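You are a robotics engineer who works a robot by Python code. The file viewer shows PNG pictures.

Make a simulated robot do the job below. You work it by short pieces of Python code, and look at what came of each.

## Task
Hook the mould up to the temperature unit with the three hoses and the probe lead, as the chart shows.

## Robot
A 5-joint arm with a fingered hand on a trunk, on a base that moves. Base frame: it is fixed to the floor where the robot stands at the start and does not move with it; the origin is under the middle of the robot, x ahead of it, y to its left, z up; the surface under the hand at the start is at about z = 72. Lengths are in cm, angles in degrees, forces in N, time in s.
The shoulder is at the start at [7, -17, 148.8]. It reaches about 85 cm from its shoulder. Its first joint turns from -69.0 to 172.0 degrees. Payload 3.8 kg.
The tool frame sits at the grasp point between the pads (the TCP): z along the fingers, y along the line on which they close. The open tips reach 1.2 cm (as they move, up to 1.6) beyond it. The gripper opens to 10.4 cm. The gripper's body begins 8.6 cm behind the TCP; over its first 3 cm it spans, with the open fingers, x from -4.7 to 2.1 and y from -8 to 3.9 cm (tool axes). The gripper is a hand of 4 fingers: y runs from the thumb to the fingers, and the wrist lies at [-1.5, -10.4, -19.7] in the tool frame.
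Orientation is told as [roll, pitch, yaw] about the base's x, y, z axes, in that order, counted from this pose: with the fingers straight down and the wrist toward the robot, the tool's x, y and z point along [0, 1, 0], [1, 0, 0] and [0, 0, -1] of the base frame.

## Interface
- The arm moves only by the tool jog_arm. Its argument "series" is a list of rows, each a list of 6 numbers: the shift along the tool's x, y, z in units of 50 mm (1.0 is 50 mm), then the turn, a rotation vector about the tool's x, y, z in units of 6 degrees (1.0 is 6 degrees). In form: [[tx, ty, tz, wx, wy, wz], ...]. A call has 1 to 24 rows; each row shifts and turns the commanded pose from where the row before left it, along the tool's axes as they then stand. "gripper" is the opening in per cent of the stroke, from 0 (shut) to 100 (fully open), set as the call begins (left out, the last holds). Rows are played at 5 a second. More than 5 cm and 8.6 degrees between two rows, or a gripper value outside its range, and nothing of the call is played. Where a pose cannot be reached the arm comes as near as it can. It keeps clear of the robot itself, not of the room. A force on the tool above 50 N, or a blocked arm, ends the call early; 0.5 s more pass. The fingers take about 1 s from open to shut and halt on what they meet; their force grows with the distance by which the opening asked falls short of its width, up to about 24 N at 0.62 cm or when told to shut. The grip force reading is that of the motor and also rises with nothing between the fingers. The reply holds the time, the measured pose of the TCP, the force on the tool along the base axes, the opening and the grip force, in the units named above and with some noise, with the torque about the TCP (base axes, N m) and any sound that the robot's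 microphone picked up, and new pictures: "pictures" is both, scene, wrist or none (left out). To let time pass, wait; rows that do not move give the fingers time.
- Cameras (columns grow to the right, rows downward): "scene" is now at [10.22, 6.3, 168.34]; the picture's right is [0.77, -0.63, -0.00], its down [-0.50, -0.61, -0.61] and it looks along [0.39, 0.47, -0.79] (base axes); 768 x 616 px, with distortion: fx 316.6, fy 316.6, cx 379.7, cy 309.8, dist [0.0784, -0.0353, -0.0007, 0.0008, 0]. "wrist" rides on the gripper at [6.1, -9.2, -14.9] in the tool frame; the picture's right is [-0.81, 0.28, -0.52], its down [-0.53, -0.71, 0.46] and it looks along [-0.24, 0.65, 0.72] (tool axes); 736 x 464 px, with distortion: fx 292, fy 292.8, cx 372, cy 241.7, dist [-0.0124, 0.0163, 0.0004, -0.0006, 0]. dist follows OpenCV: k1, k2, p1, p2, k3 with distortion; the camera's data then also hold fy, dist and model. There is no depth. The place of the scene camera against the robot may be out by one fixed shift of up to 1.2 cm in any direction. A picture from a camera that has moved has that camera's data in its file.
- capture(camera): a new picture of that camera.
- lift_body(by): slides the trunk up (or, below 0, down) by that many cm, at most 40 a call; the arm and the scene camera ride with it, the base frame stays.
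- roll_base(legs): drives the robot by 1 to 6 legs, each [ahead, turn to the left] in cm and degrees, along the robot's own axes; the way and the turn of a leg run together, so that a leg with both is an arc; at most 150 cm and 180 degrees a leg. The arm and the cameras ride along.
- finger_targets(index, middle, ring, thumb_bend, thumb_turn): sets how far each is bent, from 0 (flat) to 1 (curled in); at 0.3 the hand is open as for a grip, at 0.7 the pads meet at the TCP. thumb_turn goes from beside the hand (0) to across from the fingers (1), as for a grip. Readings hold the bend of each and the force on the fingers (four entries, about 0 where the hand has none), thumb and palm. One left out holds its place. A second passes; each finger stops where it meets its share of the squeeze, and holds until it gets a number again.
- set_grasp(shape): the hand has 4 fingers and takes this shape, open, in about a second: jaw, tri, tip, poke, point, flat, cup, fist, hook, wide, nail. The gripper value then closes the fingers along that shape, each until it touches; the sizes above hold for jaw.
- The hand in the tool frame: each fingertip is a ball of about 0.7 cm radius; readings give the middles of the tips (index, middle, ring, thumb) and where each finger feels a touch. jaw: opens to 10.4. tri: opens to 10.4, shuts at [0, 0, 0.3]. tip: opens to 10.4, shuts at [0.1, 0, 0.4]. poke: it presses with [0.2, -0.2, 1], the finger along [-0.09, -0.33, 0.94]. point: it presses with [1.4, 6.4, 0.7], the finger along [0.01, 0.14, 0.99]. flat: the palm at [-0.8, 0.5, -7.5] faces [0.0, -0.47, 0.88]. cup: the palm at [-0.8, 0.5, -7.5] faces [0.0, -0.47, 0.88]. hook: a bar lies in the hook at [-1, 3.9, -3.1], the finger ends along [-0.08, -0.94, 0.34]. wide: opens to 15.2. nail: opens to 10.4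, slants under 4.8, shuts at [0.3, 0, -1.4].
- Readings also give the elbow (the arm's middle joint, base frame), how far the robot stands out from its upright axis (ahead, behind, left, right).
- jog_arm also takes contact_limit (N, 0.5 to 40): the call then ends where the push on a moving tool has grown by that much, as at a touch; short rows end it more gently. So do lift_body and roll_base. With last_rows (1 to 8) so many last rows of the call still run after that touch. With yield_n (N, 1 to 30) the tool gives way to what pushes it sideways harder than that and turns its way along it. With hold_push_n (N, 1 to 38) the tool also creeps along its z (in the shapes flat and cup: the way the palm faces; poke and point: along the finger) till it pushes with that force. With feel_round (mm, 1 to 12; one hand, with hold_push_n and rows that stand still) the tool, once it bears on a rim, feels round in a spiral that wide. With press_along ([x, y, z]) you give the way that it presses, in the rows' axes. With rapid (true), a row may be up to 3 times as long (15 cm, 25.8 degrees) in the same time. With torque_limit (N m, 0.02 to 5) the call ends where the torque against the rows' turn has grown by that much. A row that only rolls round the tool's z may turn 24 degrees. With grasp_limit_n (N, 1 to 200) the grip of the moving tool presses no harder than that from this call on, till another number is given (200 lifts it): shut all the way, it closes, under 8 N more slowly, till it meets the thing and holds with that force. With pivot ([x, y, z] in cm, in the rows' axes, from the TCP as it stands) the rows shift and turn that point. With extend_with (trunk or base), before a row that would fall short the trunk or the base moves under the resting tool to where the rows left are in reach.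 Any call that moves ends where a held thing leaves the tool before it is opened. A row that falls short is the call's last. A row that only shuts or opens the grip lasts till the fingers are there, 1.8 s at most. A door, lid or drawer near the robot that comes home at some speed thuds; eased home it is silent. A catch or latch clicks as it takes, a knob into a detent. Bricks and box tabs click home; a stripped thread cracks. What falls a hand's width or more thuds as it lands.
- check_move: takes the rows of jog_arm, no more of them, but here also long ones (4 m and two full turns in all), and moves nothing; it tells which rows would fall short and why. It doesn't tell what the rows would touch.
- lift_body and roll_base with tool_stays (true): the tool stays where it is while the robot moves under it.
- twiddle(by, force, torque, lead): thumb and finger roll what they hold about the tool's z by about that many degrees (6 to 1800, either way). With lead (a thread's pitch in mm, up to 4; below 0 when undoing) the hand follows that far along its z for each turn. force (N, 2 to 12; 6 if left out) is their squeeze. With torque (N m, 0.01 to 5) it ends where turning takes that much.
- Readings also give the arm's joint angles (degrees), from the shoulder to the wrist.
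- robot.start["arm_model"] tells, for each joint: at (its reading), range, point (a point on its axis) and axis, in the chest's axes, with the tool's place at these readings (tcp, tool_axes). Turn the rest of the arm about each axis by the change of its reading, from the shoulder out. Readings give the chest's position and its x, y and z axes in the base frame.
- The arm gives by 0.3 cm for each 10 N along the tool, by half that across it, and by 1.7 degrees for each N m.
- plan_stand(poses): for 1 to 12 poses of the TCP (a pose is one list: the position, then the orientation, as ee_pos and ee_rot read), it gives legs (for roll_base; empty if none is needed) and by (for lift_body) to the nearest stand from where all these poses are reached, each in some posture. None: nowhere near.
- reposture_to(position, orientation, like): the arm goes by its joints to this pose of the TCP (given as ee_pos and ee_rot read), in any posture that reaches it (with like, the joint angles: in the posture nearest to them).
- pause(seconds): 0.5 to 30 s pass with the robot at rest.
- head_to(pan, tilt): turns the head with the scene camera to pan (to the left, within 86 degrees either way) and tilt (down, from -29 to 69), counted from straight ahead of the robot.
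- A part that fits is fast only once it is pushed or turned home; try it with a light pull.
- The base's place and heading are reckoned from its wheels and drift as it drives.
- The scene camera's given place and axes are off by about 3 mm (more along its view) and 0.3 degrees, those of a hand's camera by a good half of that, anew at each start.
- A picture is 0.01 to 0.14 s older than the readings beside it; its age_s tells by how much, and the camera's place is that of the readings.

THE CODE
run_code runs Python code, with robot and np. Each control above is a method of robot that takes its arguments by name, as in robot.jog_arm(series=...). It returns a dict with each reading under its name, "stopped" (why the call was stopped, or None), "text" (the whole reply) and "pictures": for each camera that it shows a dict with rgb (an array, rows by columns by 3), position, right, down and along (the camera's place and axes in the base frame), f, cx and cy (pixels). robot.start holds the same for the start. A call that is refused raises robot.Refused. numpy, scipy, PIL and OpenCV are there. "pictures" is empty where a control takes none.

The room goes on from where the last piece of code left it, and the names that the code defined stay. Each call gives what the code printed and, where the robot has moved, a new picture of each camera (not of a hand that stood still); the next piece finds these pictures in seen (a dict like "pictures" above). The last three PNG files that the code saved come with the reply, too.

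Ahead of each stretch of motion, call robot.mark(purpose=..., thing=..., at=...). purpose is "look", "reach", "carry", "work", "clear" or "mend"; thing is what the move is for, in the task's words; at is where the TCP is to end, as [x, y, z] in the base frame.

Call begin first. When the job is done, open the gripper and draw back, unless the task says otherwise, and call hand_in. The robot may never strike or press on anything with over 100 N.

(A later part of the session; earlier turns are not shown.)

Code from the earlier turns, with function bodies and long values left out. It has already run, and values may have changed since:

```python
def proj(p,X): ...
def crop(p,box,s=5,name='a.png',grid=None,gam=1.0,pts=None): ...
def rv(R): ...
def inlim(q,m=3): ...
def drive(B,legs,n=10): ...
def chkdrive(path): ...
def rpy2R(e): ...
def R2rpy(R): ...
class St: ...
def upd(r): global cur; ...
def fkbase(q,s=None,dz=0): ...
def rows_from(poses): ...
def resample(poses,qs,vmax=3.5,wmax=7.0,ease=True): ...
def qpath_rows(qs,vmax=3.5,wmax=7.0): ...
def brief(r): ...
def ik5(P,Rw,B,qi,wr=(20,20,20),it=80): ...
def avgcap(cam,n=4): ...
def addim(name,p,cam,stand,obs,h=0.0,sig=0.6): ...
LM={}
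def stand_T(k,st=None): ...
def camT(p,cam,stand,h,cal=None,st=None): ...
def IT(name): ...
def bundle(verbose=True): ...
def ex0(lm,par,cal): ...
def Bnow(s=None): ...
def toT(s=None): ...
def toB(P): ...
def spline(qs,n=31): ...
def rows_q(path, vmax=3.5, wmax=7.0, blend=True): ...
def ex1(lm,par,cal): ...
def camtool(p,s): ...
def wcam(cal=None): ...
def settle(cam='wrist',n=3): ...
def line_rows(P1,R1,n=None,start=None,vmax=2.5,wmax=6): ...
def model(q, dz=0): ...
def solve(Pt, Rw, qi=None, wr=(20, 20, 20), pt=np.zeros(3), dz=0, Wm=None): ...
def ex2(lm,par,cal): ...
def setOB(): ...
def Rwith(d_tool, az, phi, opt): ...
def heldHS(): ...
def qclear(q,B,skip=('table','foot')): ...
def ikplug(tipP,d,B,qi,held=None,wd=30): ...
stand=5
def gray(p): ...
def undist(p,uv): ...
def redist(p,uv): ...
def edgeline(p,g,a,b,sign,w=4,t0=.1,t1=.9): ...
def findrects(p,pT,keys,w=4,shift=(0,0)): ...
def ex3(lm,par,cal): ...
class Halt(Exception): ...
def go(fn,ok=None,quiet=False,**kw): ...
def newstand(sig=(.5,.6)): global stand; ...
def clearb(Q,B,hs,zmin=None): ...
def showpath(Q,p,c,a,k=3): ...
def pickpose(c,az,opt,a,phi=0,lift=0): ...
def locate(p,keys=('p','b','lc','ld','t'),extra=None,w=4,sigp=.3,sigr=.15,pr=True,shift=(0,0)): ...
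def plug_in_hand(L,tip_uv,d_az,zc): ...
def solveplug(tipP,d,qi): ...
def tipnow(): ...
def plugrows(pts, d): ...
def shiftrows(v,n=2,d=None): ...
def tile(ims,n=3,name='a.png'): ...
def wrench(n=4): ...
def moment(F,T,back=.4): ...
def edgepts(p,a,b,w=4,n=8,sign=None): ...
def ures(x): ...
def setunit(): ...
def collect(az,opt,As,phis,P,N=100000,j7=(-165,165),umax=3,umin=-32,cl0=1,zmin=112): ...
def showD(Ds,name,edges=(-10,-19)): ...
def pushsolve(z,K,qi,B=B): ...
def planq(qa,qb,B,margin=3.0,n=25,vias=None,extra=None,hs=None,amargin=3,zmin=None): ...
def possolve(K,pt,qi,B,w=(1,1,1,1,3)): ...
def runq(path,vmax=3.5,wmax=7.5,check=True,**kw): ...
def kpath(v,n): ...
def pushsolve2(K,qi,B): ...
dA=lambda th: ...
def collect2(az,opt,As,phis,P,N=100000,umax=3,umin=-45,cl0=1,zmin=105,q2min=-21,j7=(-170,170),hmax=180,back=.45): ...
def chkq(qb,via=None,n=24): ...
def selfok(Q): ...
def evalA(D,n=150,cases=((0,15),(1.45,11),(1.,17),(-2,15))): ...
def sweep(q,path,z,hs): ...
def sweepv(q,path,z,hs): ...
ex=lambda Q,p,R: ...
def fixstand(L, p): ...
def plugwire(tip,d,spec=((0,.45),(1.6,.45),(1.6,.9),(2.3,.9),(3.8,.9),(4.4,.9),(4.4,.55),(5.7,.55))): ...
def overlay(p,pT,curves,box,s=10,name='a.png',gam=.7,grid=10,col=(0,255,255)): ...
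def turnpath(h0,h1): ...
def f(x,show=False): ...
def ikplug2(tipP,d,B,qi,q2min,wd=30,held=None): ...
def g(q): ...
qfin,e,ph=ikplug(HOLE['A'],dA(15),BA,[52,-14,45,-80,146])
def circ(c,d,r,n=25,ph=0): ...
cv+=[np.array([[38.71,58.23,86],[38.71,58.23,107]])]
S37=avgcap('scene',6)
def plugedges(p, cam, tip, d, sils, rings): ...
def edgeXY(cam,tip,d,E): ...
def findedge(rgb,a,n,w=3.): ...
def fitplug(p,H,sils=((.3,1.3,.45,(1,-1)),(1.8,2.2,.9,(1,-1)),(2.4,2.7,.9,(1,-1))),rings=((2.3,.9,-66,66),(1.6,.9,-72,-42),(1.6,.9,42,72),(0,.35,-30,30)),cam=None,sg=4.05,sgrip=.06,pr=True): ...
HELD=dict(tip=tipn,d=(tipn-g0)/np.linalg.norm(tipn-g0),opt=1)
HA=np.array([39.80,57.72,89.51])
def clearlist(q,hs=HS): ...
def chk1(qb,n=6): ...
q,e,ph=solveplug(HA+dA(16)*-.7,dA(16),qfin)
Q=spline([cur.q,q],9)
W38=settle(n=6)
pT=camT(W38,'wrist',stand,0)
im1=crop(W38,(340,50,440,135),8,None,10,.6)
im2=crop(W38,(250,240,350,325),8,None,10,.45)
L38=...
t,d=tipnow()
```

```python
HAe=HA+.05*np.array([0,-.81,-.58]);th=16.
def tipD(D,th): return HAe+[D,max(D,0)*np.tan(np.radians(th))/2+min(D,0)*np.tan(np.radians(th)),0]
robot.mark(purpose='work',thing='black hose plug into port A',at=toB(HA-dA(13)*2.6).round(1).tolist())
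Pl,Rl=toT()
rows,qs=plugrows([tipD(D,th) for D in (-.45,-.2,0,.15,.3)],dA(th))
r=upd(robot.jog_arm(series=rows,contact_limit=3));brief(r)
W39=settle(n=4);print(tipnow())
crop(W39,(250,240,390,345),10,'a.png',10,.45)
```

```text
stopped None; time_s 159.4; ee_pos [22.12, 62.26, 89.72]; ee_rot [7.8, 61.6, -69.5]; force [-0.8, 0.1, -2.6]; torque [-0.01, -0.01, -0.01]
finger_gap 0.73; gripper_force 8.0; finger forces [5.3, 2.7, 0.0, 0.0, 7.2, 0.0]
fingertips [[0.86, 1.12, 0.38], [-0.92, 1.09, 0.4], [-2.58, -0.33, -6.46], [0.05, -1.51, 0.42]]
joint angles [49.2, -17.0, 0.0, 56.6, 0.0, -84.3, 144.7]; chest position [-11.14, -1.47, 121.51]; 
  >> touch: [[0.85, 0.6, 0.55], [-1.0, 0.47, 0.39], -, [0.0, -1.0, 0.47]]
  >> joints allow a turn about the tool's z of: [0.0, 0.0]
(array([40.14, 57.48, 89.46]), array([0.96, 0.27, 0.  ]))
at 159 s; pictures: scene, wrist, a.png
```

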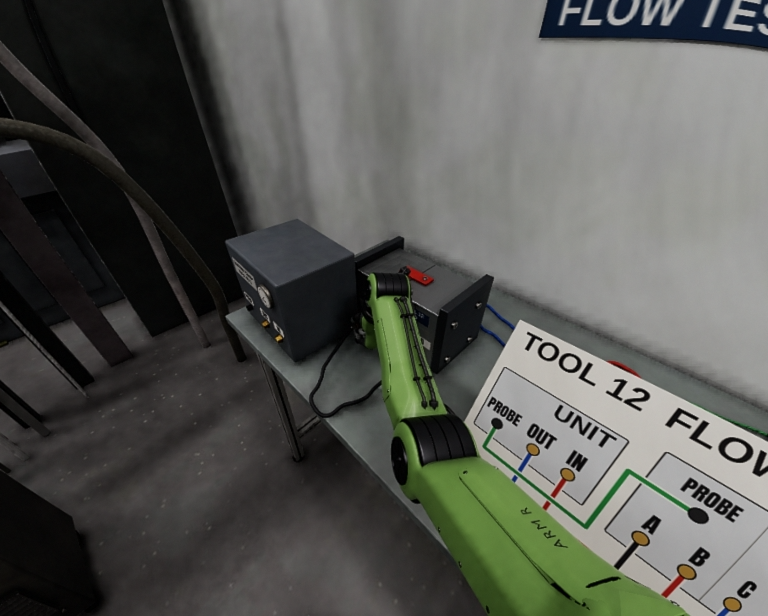

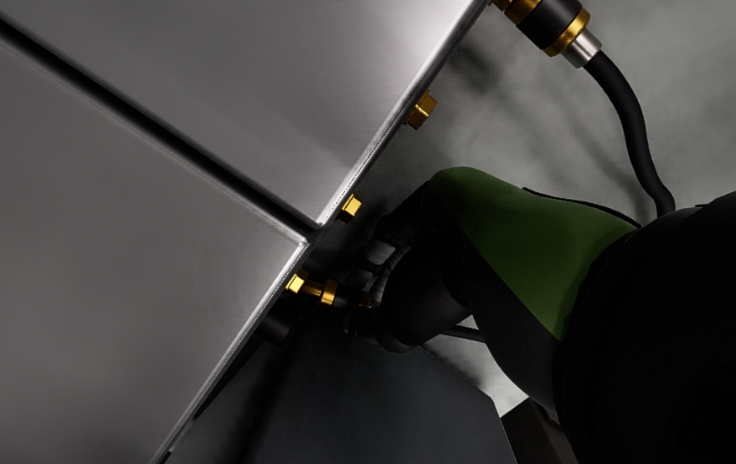

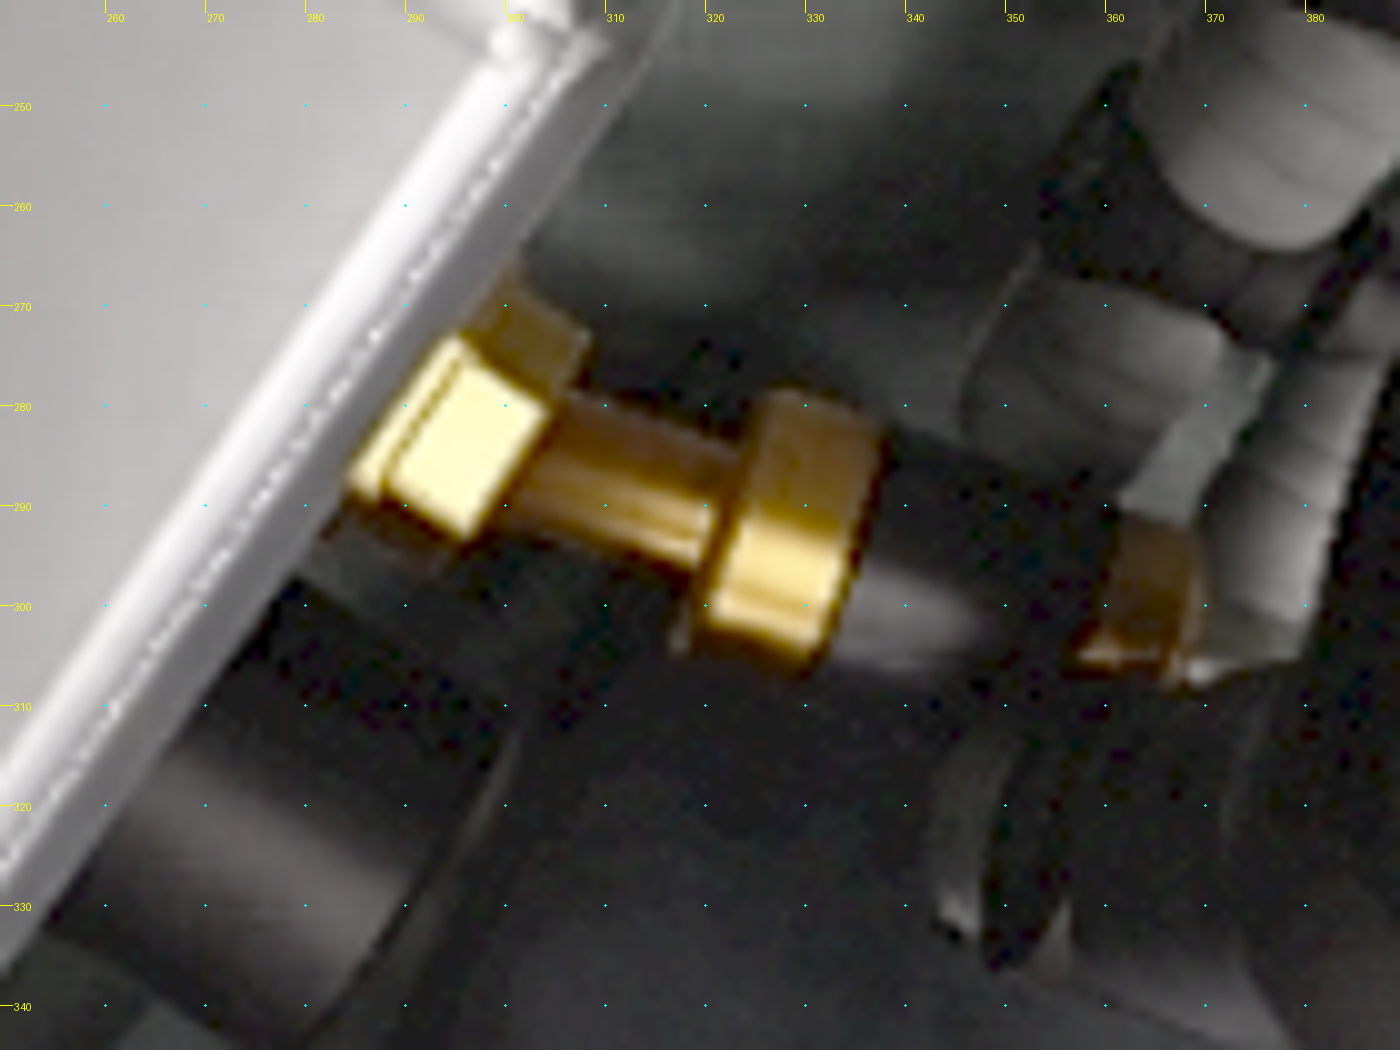

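```python
r=go('jog_arm',series=[[0]*6]*3,gripper=0,grasp_limit_n=14)
F,T=wrench(2);print('F',F.round(1),'T',T.round(3),'M',moment(F,T,.2).round(3))
W40=settle(n=4);print(tipnow())
crop(W40,(250,240,390,345),10,'a.png',10,.45)
```

```text
[jog_arm] stopped None; time_s 160.1; ee_pos [22.14, 62.28, 89.75]; ee_rot [7.8, 61.8, -69.4]; force [-0.7, -0.2, 0.0]; torque [0.01, -0.03, -0.01]
finger_gap 0.91; gripper_force 14.0; finger forces [7.8, 4.8, 0.0, 0.0, 12.1, 0.0]
fingertips [[0.82, 1.09, 0.36], [-0.86, 0.95, 0.41], [-2.58, -0.33, -6.46], [-0.05, -1.49, 0.28]]
joint angles [49.2, -17.0, 0.0, 56.6, 0.0, -84.3, 144.7]; chest position [-11.14, -1.47, 121.51]; 
  >> mean force: [-0.54, -0.23, -0.38]
  >> touch: [[0.73, 0.65, 0.52], [-0.8, 0.44, 0.46], -, [-0.05, -0.99, 0.47]]
  >> joints allow a turn about the tool's z of: [0.0, 0.0]
F [-0.3 -0.1 -0.4] T [ 0.01 -0.01  0.04] M [ 0.01 -0.02  0.04]
(array([40.16, 57.48, 89.49]), array([0.96, 0.27, 0.  ]))
at 162 s; pictures: scene, wrist, a.png
```

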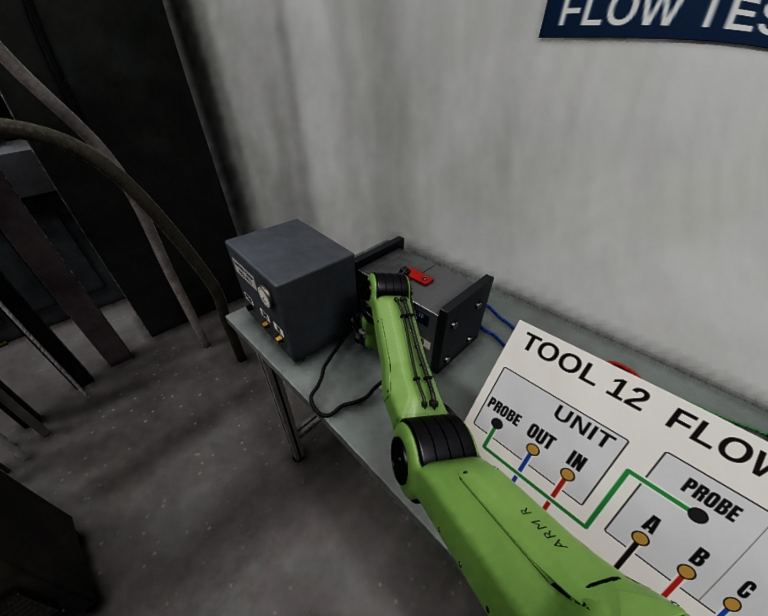

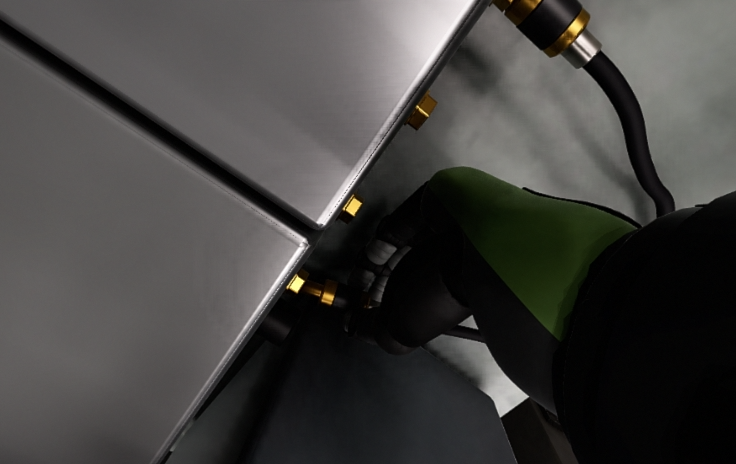

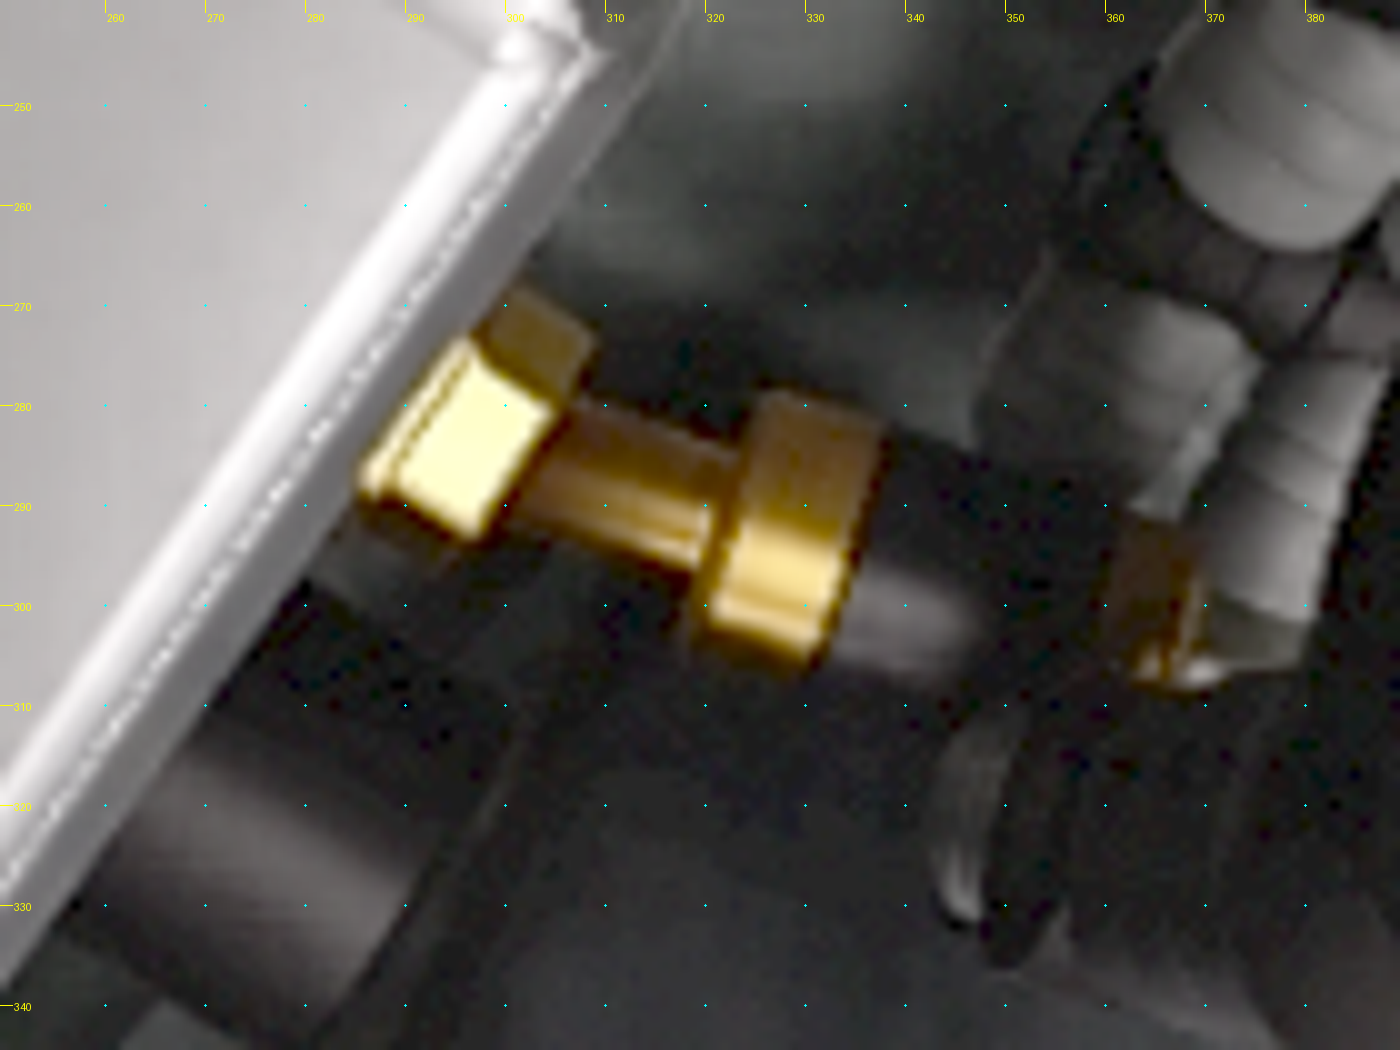

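```python
Pref,Rref=toT();tref=tipnow()[0];D0=.35;HIST=[]
def state(n=2,back=.0):
    Fs=[];Ts=[];Ps=[];tips=[];tch=[];ff=[]
    for i in range(n):
        r=robot.pause(seconds=.5);upd(r);Fs.append(r.get('mean force',r['force']));Ts.append(r['torque']);Ps.append(toT()[0]);tips.append(r['fingertips']);ff.append(r['finger forces'])
    Rs=stand_T(stand)[0];F=Rs@np.mean(Fs,0);T=Rs@np.mean(Ts,0);P=np.mean(Ps,0);R=toT()[1];tp=np.mean(tips,0)
    S=SOCK;M=T-np.cross((S-P)/100,F)
    print('F',F.round(1),'M',M.round(2),'dTCP',(P-Pref).round(2),'rot',np.degrees(rv(R@Rref.T)).round(1),'\n   tips',tp[[0,1,3]].round(2).tolist(),'ff',np.mean(ff,0).round(1),'touch',r['touch'])
    HIST.append((F,M,P,R,tp));return F,M
SOCK=tref+[.1,0,0]
def step(v,n=3,d=None,**kw):
    rows=shiftrows(v,n,d);r=upd(robot.jog_arm(series=rows,**kw))
    if r['stopped']: print('STOP',r['stopped'])
    for l in r['text'].split('\n'):
        if 'sound' in l or 'click' in l or 'heard' in l: print('  >>',l)
    return state()
F,M=step(dA(10)*.45)
W41=settle(n=4);crop(W41,(250,240,390,345),10,'a.png',10,.45)
```

```text
F [-7.3 -2.4 -0.2] M [-0.02 -0.01 -0.01] dTCP [ 0.01  0.03 -0.01] rot [-0.3 -0.1  0.1] 
   tips [[0.82, 1.09, 0.36], [-0.85, 0.98, 0.38], [-0.07, -1.48, 0.32]] ff [ 7.4  6.   0.   0.  12.6  0. ] touch [[0.72, 0.61, 0.54], [-0.91, 0.59, 0.51], None, [-0.11, -1.02, 0.4]]
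at 164 s; pictures: scene, wrist, a.png
```

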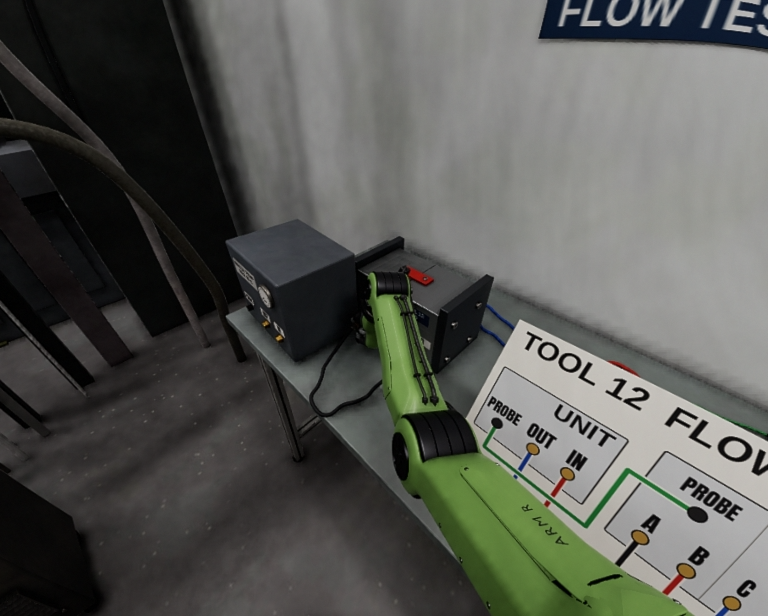

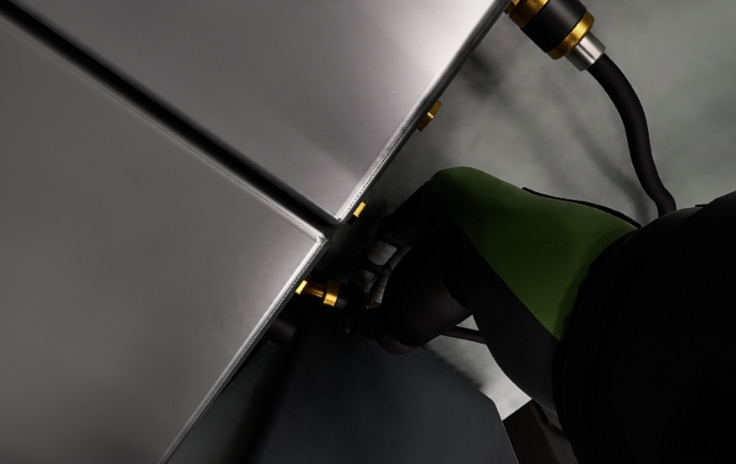

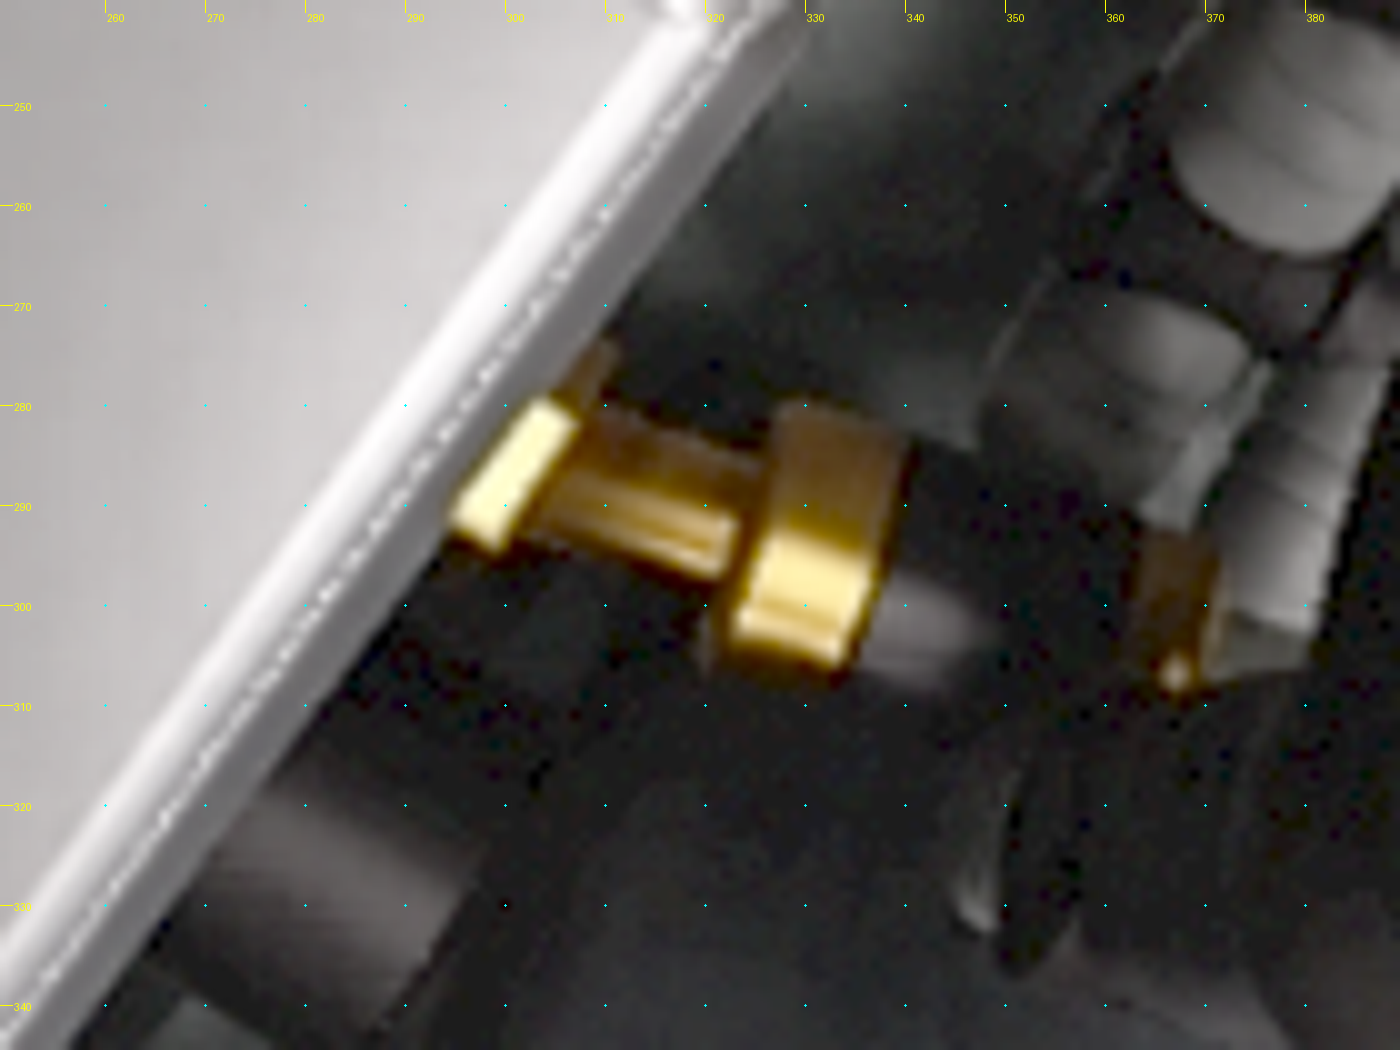

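```python
F,M=step(dA(10)*.45)
W42=settle(n=4);im1=crop(W42,(280,250,390,345),7,None,10,.45)
if abs(M).max()<.1:
    F,M=step(dA(10)*.4)
    W43=settle(n=4);im2=crop(W43,(280,250,390,345),7,None,10,.45);tile([im1,im2],2)
else: im1.save('a.png')
```

```text
F [-12.6  -4.3  -0.6] M [ 0.02 -0.04 -0.  ] dTCP [ 0.17 -0.02  0.02] rot [-1.2 -0.1  0.6] 
   tips [[0.82, 1.09, 0.36], [-0.85, 0.98, 0.38], [-0.24, -1.41, 0.29]] ff [ 8.   7.8  0.   0.  13.2  0. ] touch [[0.68, 0.68, 0.64], [-0.77, 0.63, 0.49], None, [-0.13, -0.86, 0.4]]
F [-16.3  -5.9  -0.8] M [ 0.03  0.   -0.04] dTCP [ 0.39 -0.01 -0.09] rot [-1.6 -0.1  0.5] 
   tips [[0.89, 0.88, 0.25], [-0.96, 1.13, 0.37], [-0.16, -1.43, 0.3]] ff [ 8.6  9.6  0.   0.  13.6  0.1] touch [[0.8, 0.56, 0.53], [-0.7, 0.7, 0.49], None, [-0.12, -0.92, 0.5]]
at 167 s; pictures: scene, wrist, a.png
```

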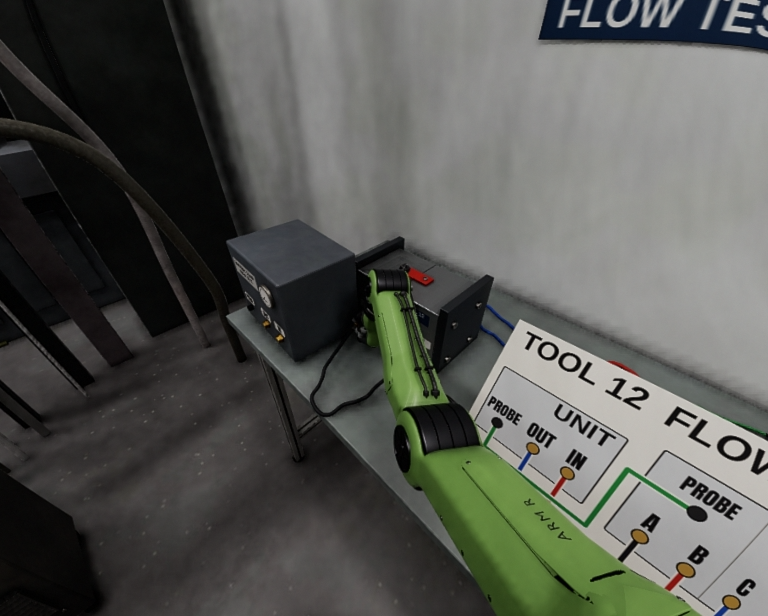

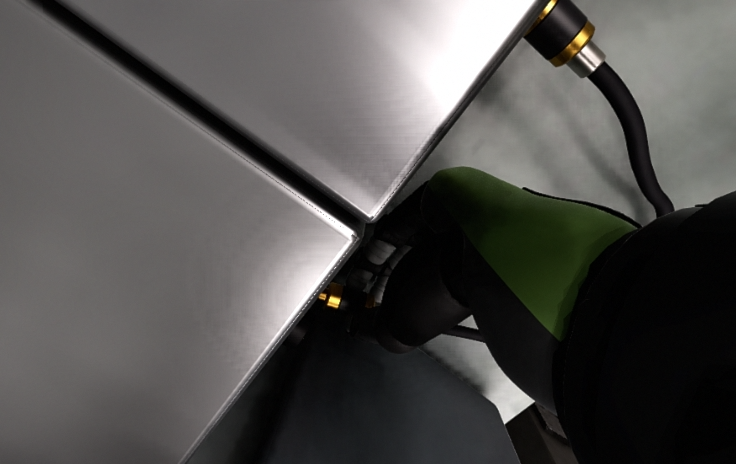

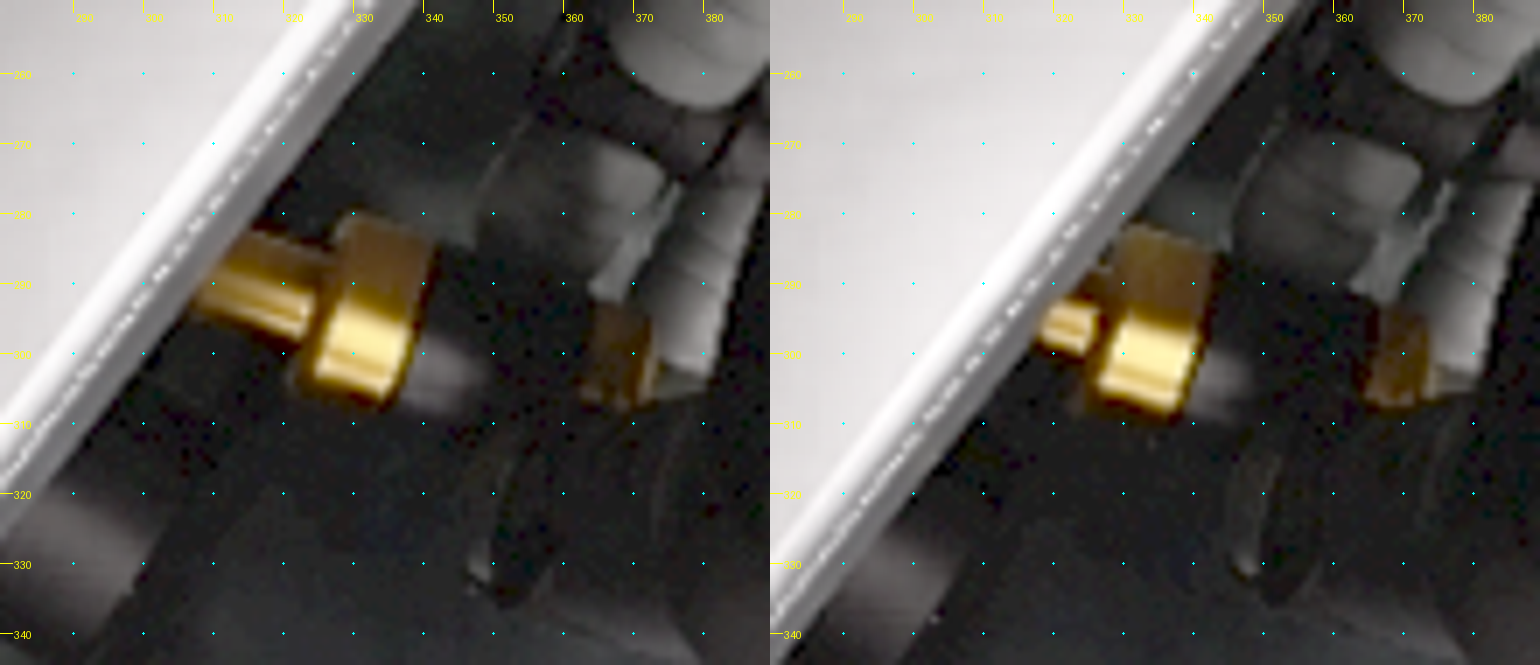

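```python
r=upd(robot.jog_arm(series=[[0]*6]*2,gripper=0,grasp_limit_n=20));F,M=state()
W44=settle(n=4);im1=crop(W44,(280,250,390,345),7,None,10,.45)
F,M=step(dA(6)*.4)
W45=settle(n=4);im2=crop(W45,(280,250,390,345),7,None,10,.45);tile([im1,im2],2)
```

```text
F [-13.2  -6.2  -0.8] M [ 0.    0.01 -0.02] dTCP [ 0.48 -0.   -0.05] rot [-1.5 -0.1  0.1] 
   tips [[0.79, 1.02, 0.47], [-1.0, 1.18, 0.38], [-0.31, -1.19, 0.14]] ff [11.  13.4  0.   0.  16.   0. ] touch [[0.66, 0.71, 0.59], [-0.82, 0.91, 0.54], None, [-0.32, -0.68, 0.45]]
F [-17.8  -7.1  -1.9] M [-0.02  0.09 -0.11] dTCP [ 0.67 -0.21 -0.31] rot [-2.3 -0.1  0.2] 
   tips [[0.78, 0.91, 0.3], [-0.88, 1.36, 0.34], [-0.38, -1.13, 0.21]] ff [ 9.4 16.8  0.   0.  15.6  0. ] touch [[0.71, 0.63, 0.57], [-0.68, 0.92, 0.47], None, [-0.31, -0.68, 0.5]]
at 171 s; pictures: scene, wrist, a.png
```

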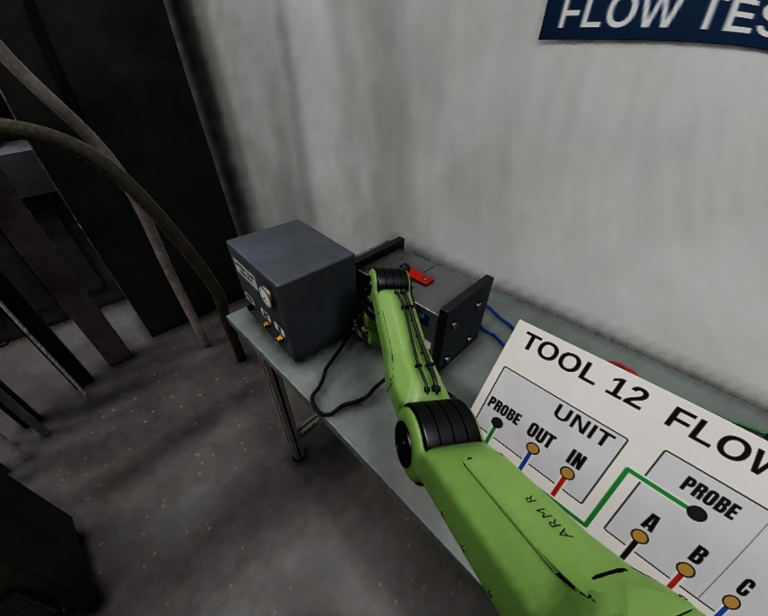

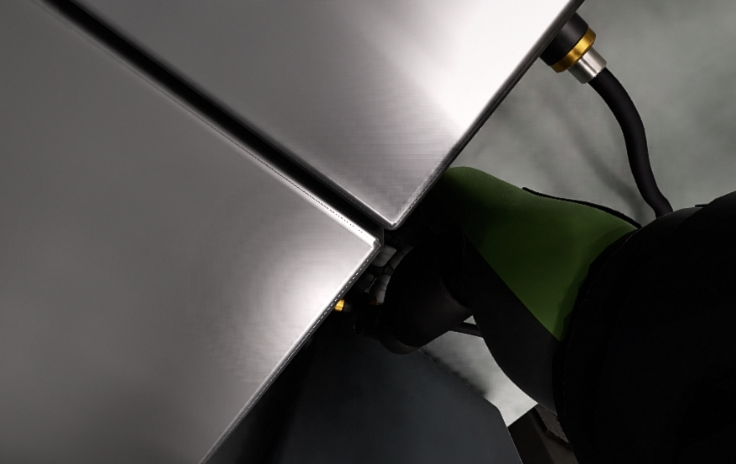

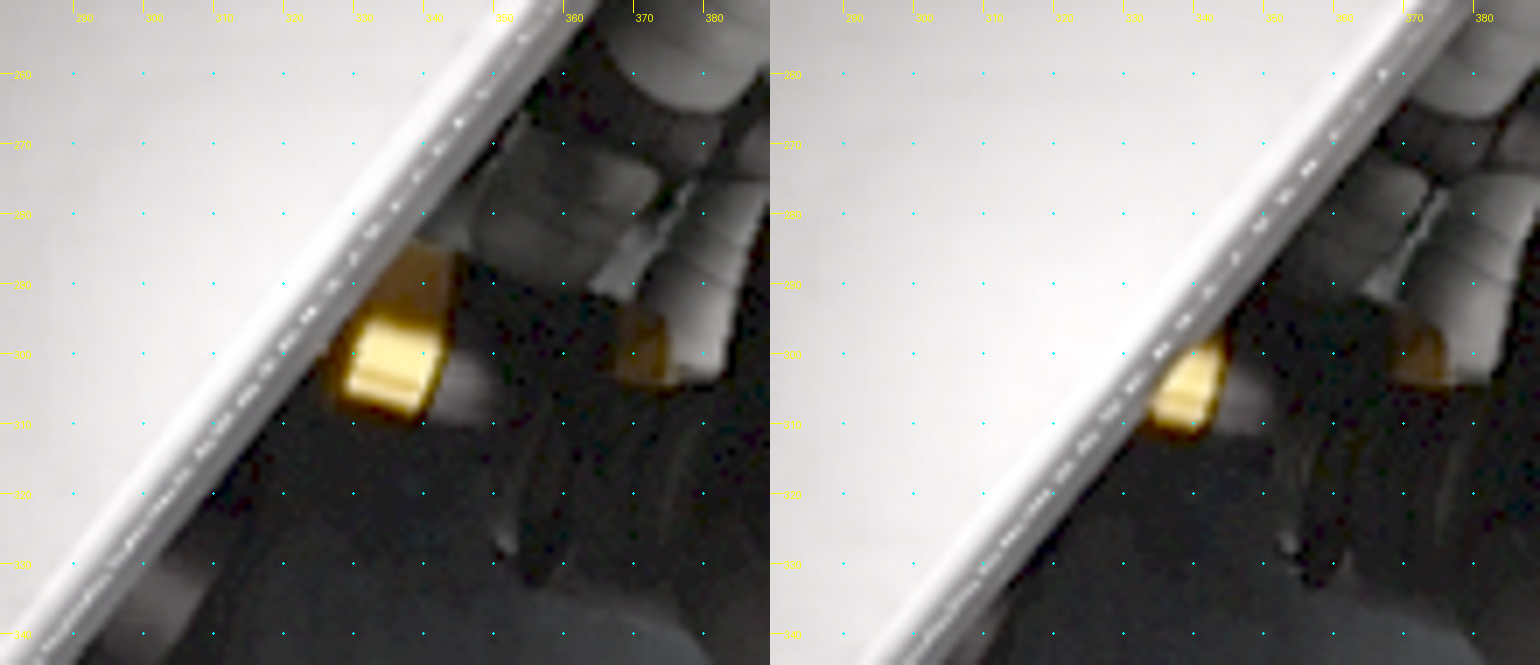

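```python
F,M=step([0,.22,.28],n=2)
W46=settle(n=4);im1=crop(W46,(280,250,390,345),7,None,10,.45)
F,M=step([0,.2,.25],n=2)
W47=settle(n=4);im2=crop(W47,(280,250,390,345),7,None,10,.45);tile([im1,im2],2)
```

```text
F [-17.6  -9.7  -4.6] M [-0.   -0.    0.02] dTCP [ 0.71  0.03 -0.11] rot [-2.5  0.2  0.2] 
   tips [[0.77, 0.99, 0.42], [-0.87, 1.31, 0.58], [-0.39, -1.04, 0.17]] ff [11.9 17.2  0.   0.  14.7  0. ] touch [[0.72, 0.62, 0.6], [-0.71, 1.0, 0.64], None, [-0.22, -0.56, 0.39]]
F [ -5.8 -13.3   0.3] M [-0.26 -0.09 -0.06] dTCP [1.67 0.07 0.49] rot [-2.7 -0.3 -0.4] 
   tips [[0.78, 0.76, 0.31], [-0.87, 1.38, 0.46], [-0.02, -0.57, 0.02]] ff [12.   6.7  0.   0.   1.   0. ] touch [[1.78, 2.99, -4.13], [-1.06, 1.18, 1.04], None, [0.07, -0.17, 0.74]]
at 175 s; pictures: scene, wrist, a.png
```

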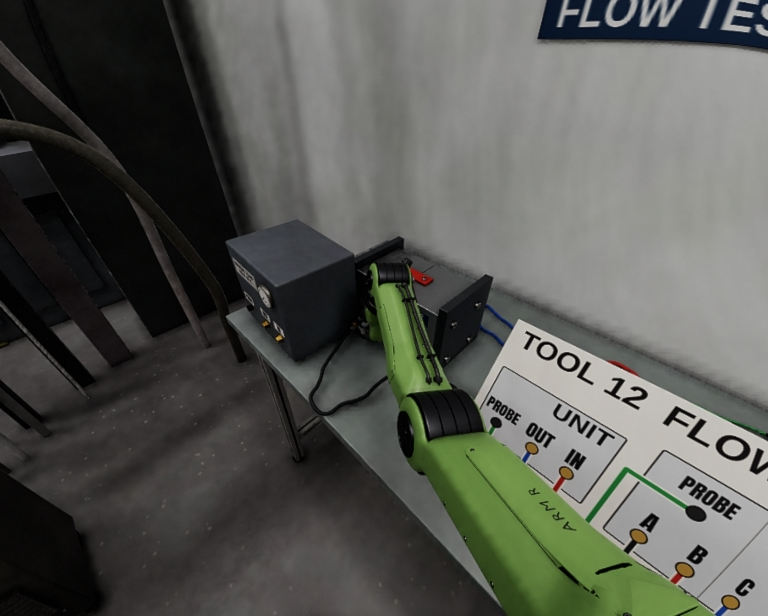

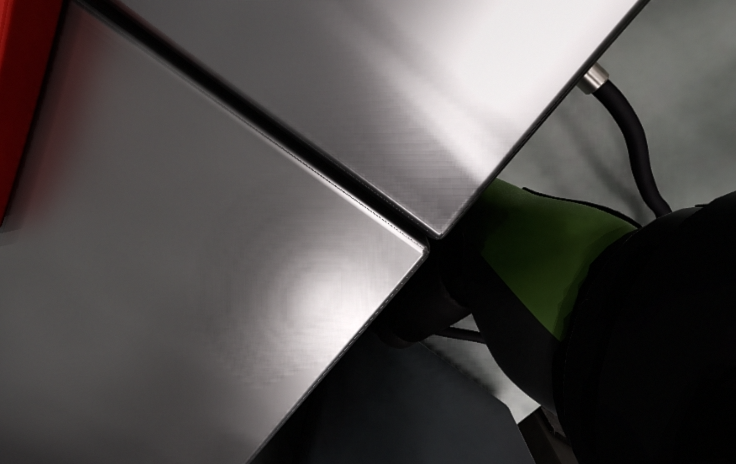

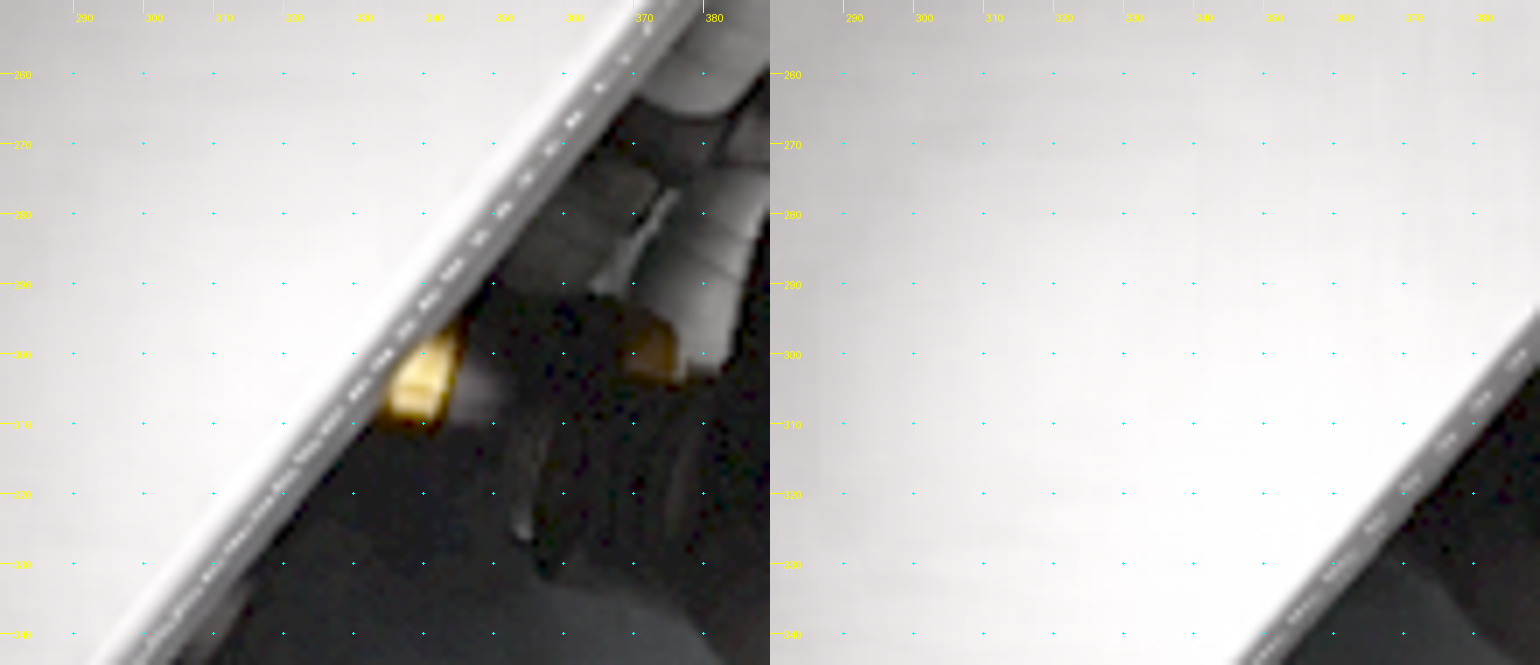

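```python
print(cur.r['text'])
off=np.array([-.1,.2,0])
P,R=toT();print('TCP',P+off)
for t in cur.r['touch']:
    if t is not None: print('touch',(P+off+R@np.array(t)).round(2))
print('tips',(P+off+cur.tips@R.T).round(2))
S47=avgcap('scene',8);sT=camT(S47,'scene',stand,cur.h)
W47=avgcap('wrist',8)
im1=crop(S47,(325,295,395,365),11,None,10,.45);im2=crop(S37,(325,295,395,365),11,None,10,.45);tile([im1,im2],2,'a.png')
crop(W47,(340,220,560,420),6,'b.png',20,.35)
```

```text
time_s: 175.0
ee_pos: [23.75, 62.85, 90.17]
ee_rot: [7.9, 58.8, -69.7]
force: [-4.4, -14.8, 0.2]
mean force: [-3.95, -14.64, 0.56]
torque: [-0.35, -0.11, -0.33]
finger_gap: 0.9
gripper_force: 4.6
shape: tri
bend: [0.7, 0.64, 0.98, 0.67, 1.0]
finger forces: [11.8, 6.5, 0.0, 0.1, 1.1, 0.0]
fingertips: [[0.78, 0.78, 0.31], [-0.8, 1.42, 0.51], [-2.44, -0.64, -5.95], [-0.04, -0.62, 0.04]]
touch: [[1.78, 2.99, -4.13], [-1.06, 1.18, 1.04], -, [0.07, -0.17, 0.74]]
joint angles: [55.0, -15.6, 0.0, 47.3, 0.0, -82.8, 145.4]
elbow: [14.34, 24.78, 105.4]
trunk travel left (down, up): [-66.7, 27.3]
robot x, y, heading: [-11.43, -1.46, 58.6]
stands out: [74.7, 27.2, 30.9, 30.9]
chest position: [-11.17, -1.81, 121.49]
chest axes: [[0.5241, 0.8517, 0.0025], [-0.8517, 0.5241, 0.0007], [-0.0007, -0.0025, 1.0]]
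head pan, tilt: [-0.1, 39.9]
TCP [37.95 56.18 90.3 ]
touch [39.74 51.09 89.99]
touch [37.01 56.47 88.68]
touch [38.04 56.9  90.07]
tips [[38.79 56.04 89.53]
 [37.26 55.89 88.77]
 [35.25 51.41 93.73]
 [37.88 56.53 90.81]]
at 175 s; pictures: a.png, b.png
```

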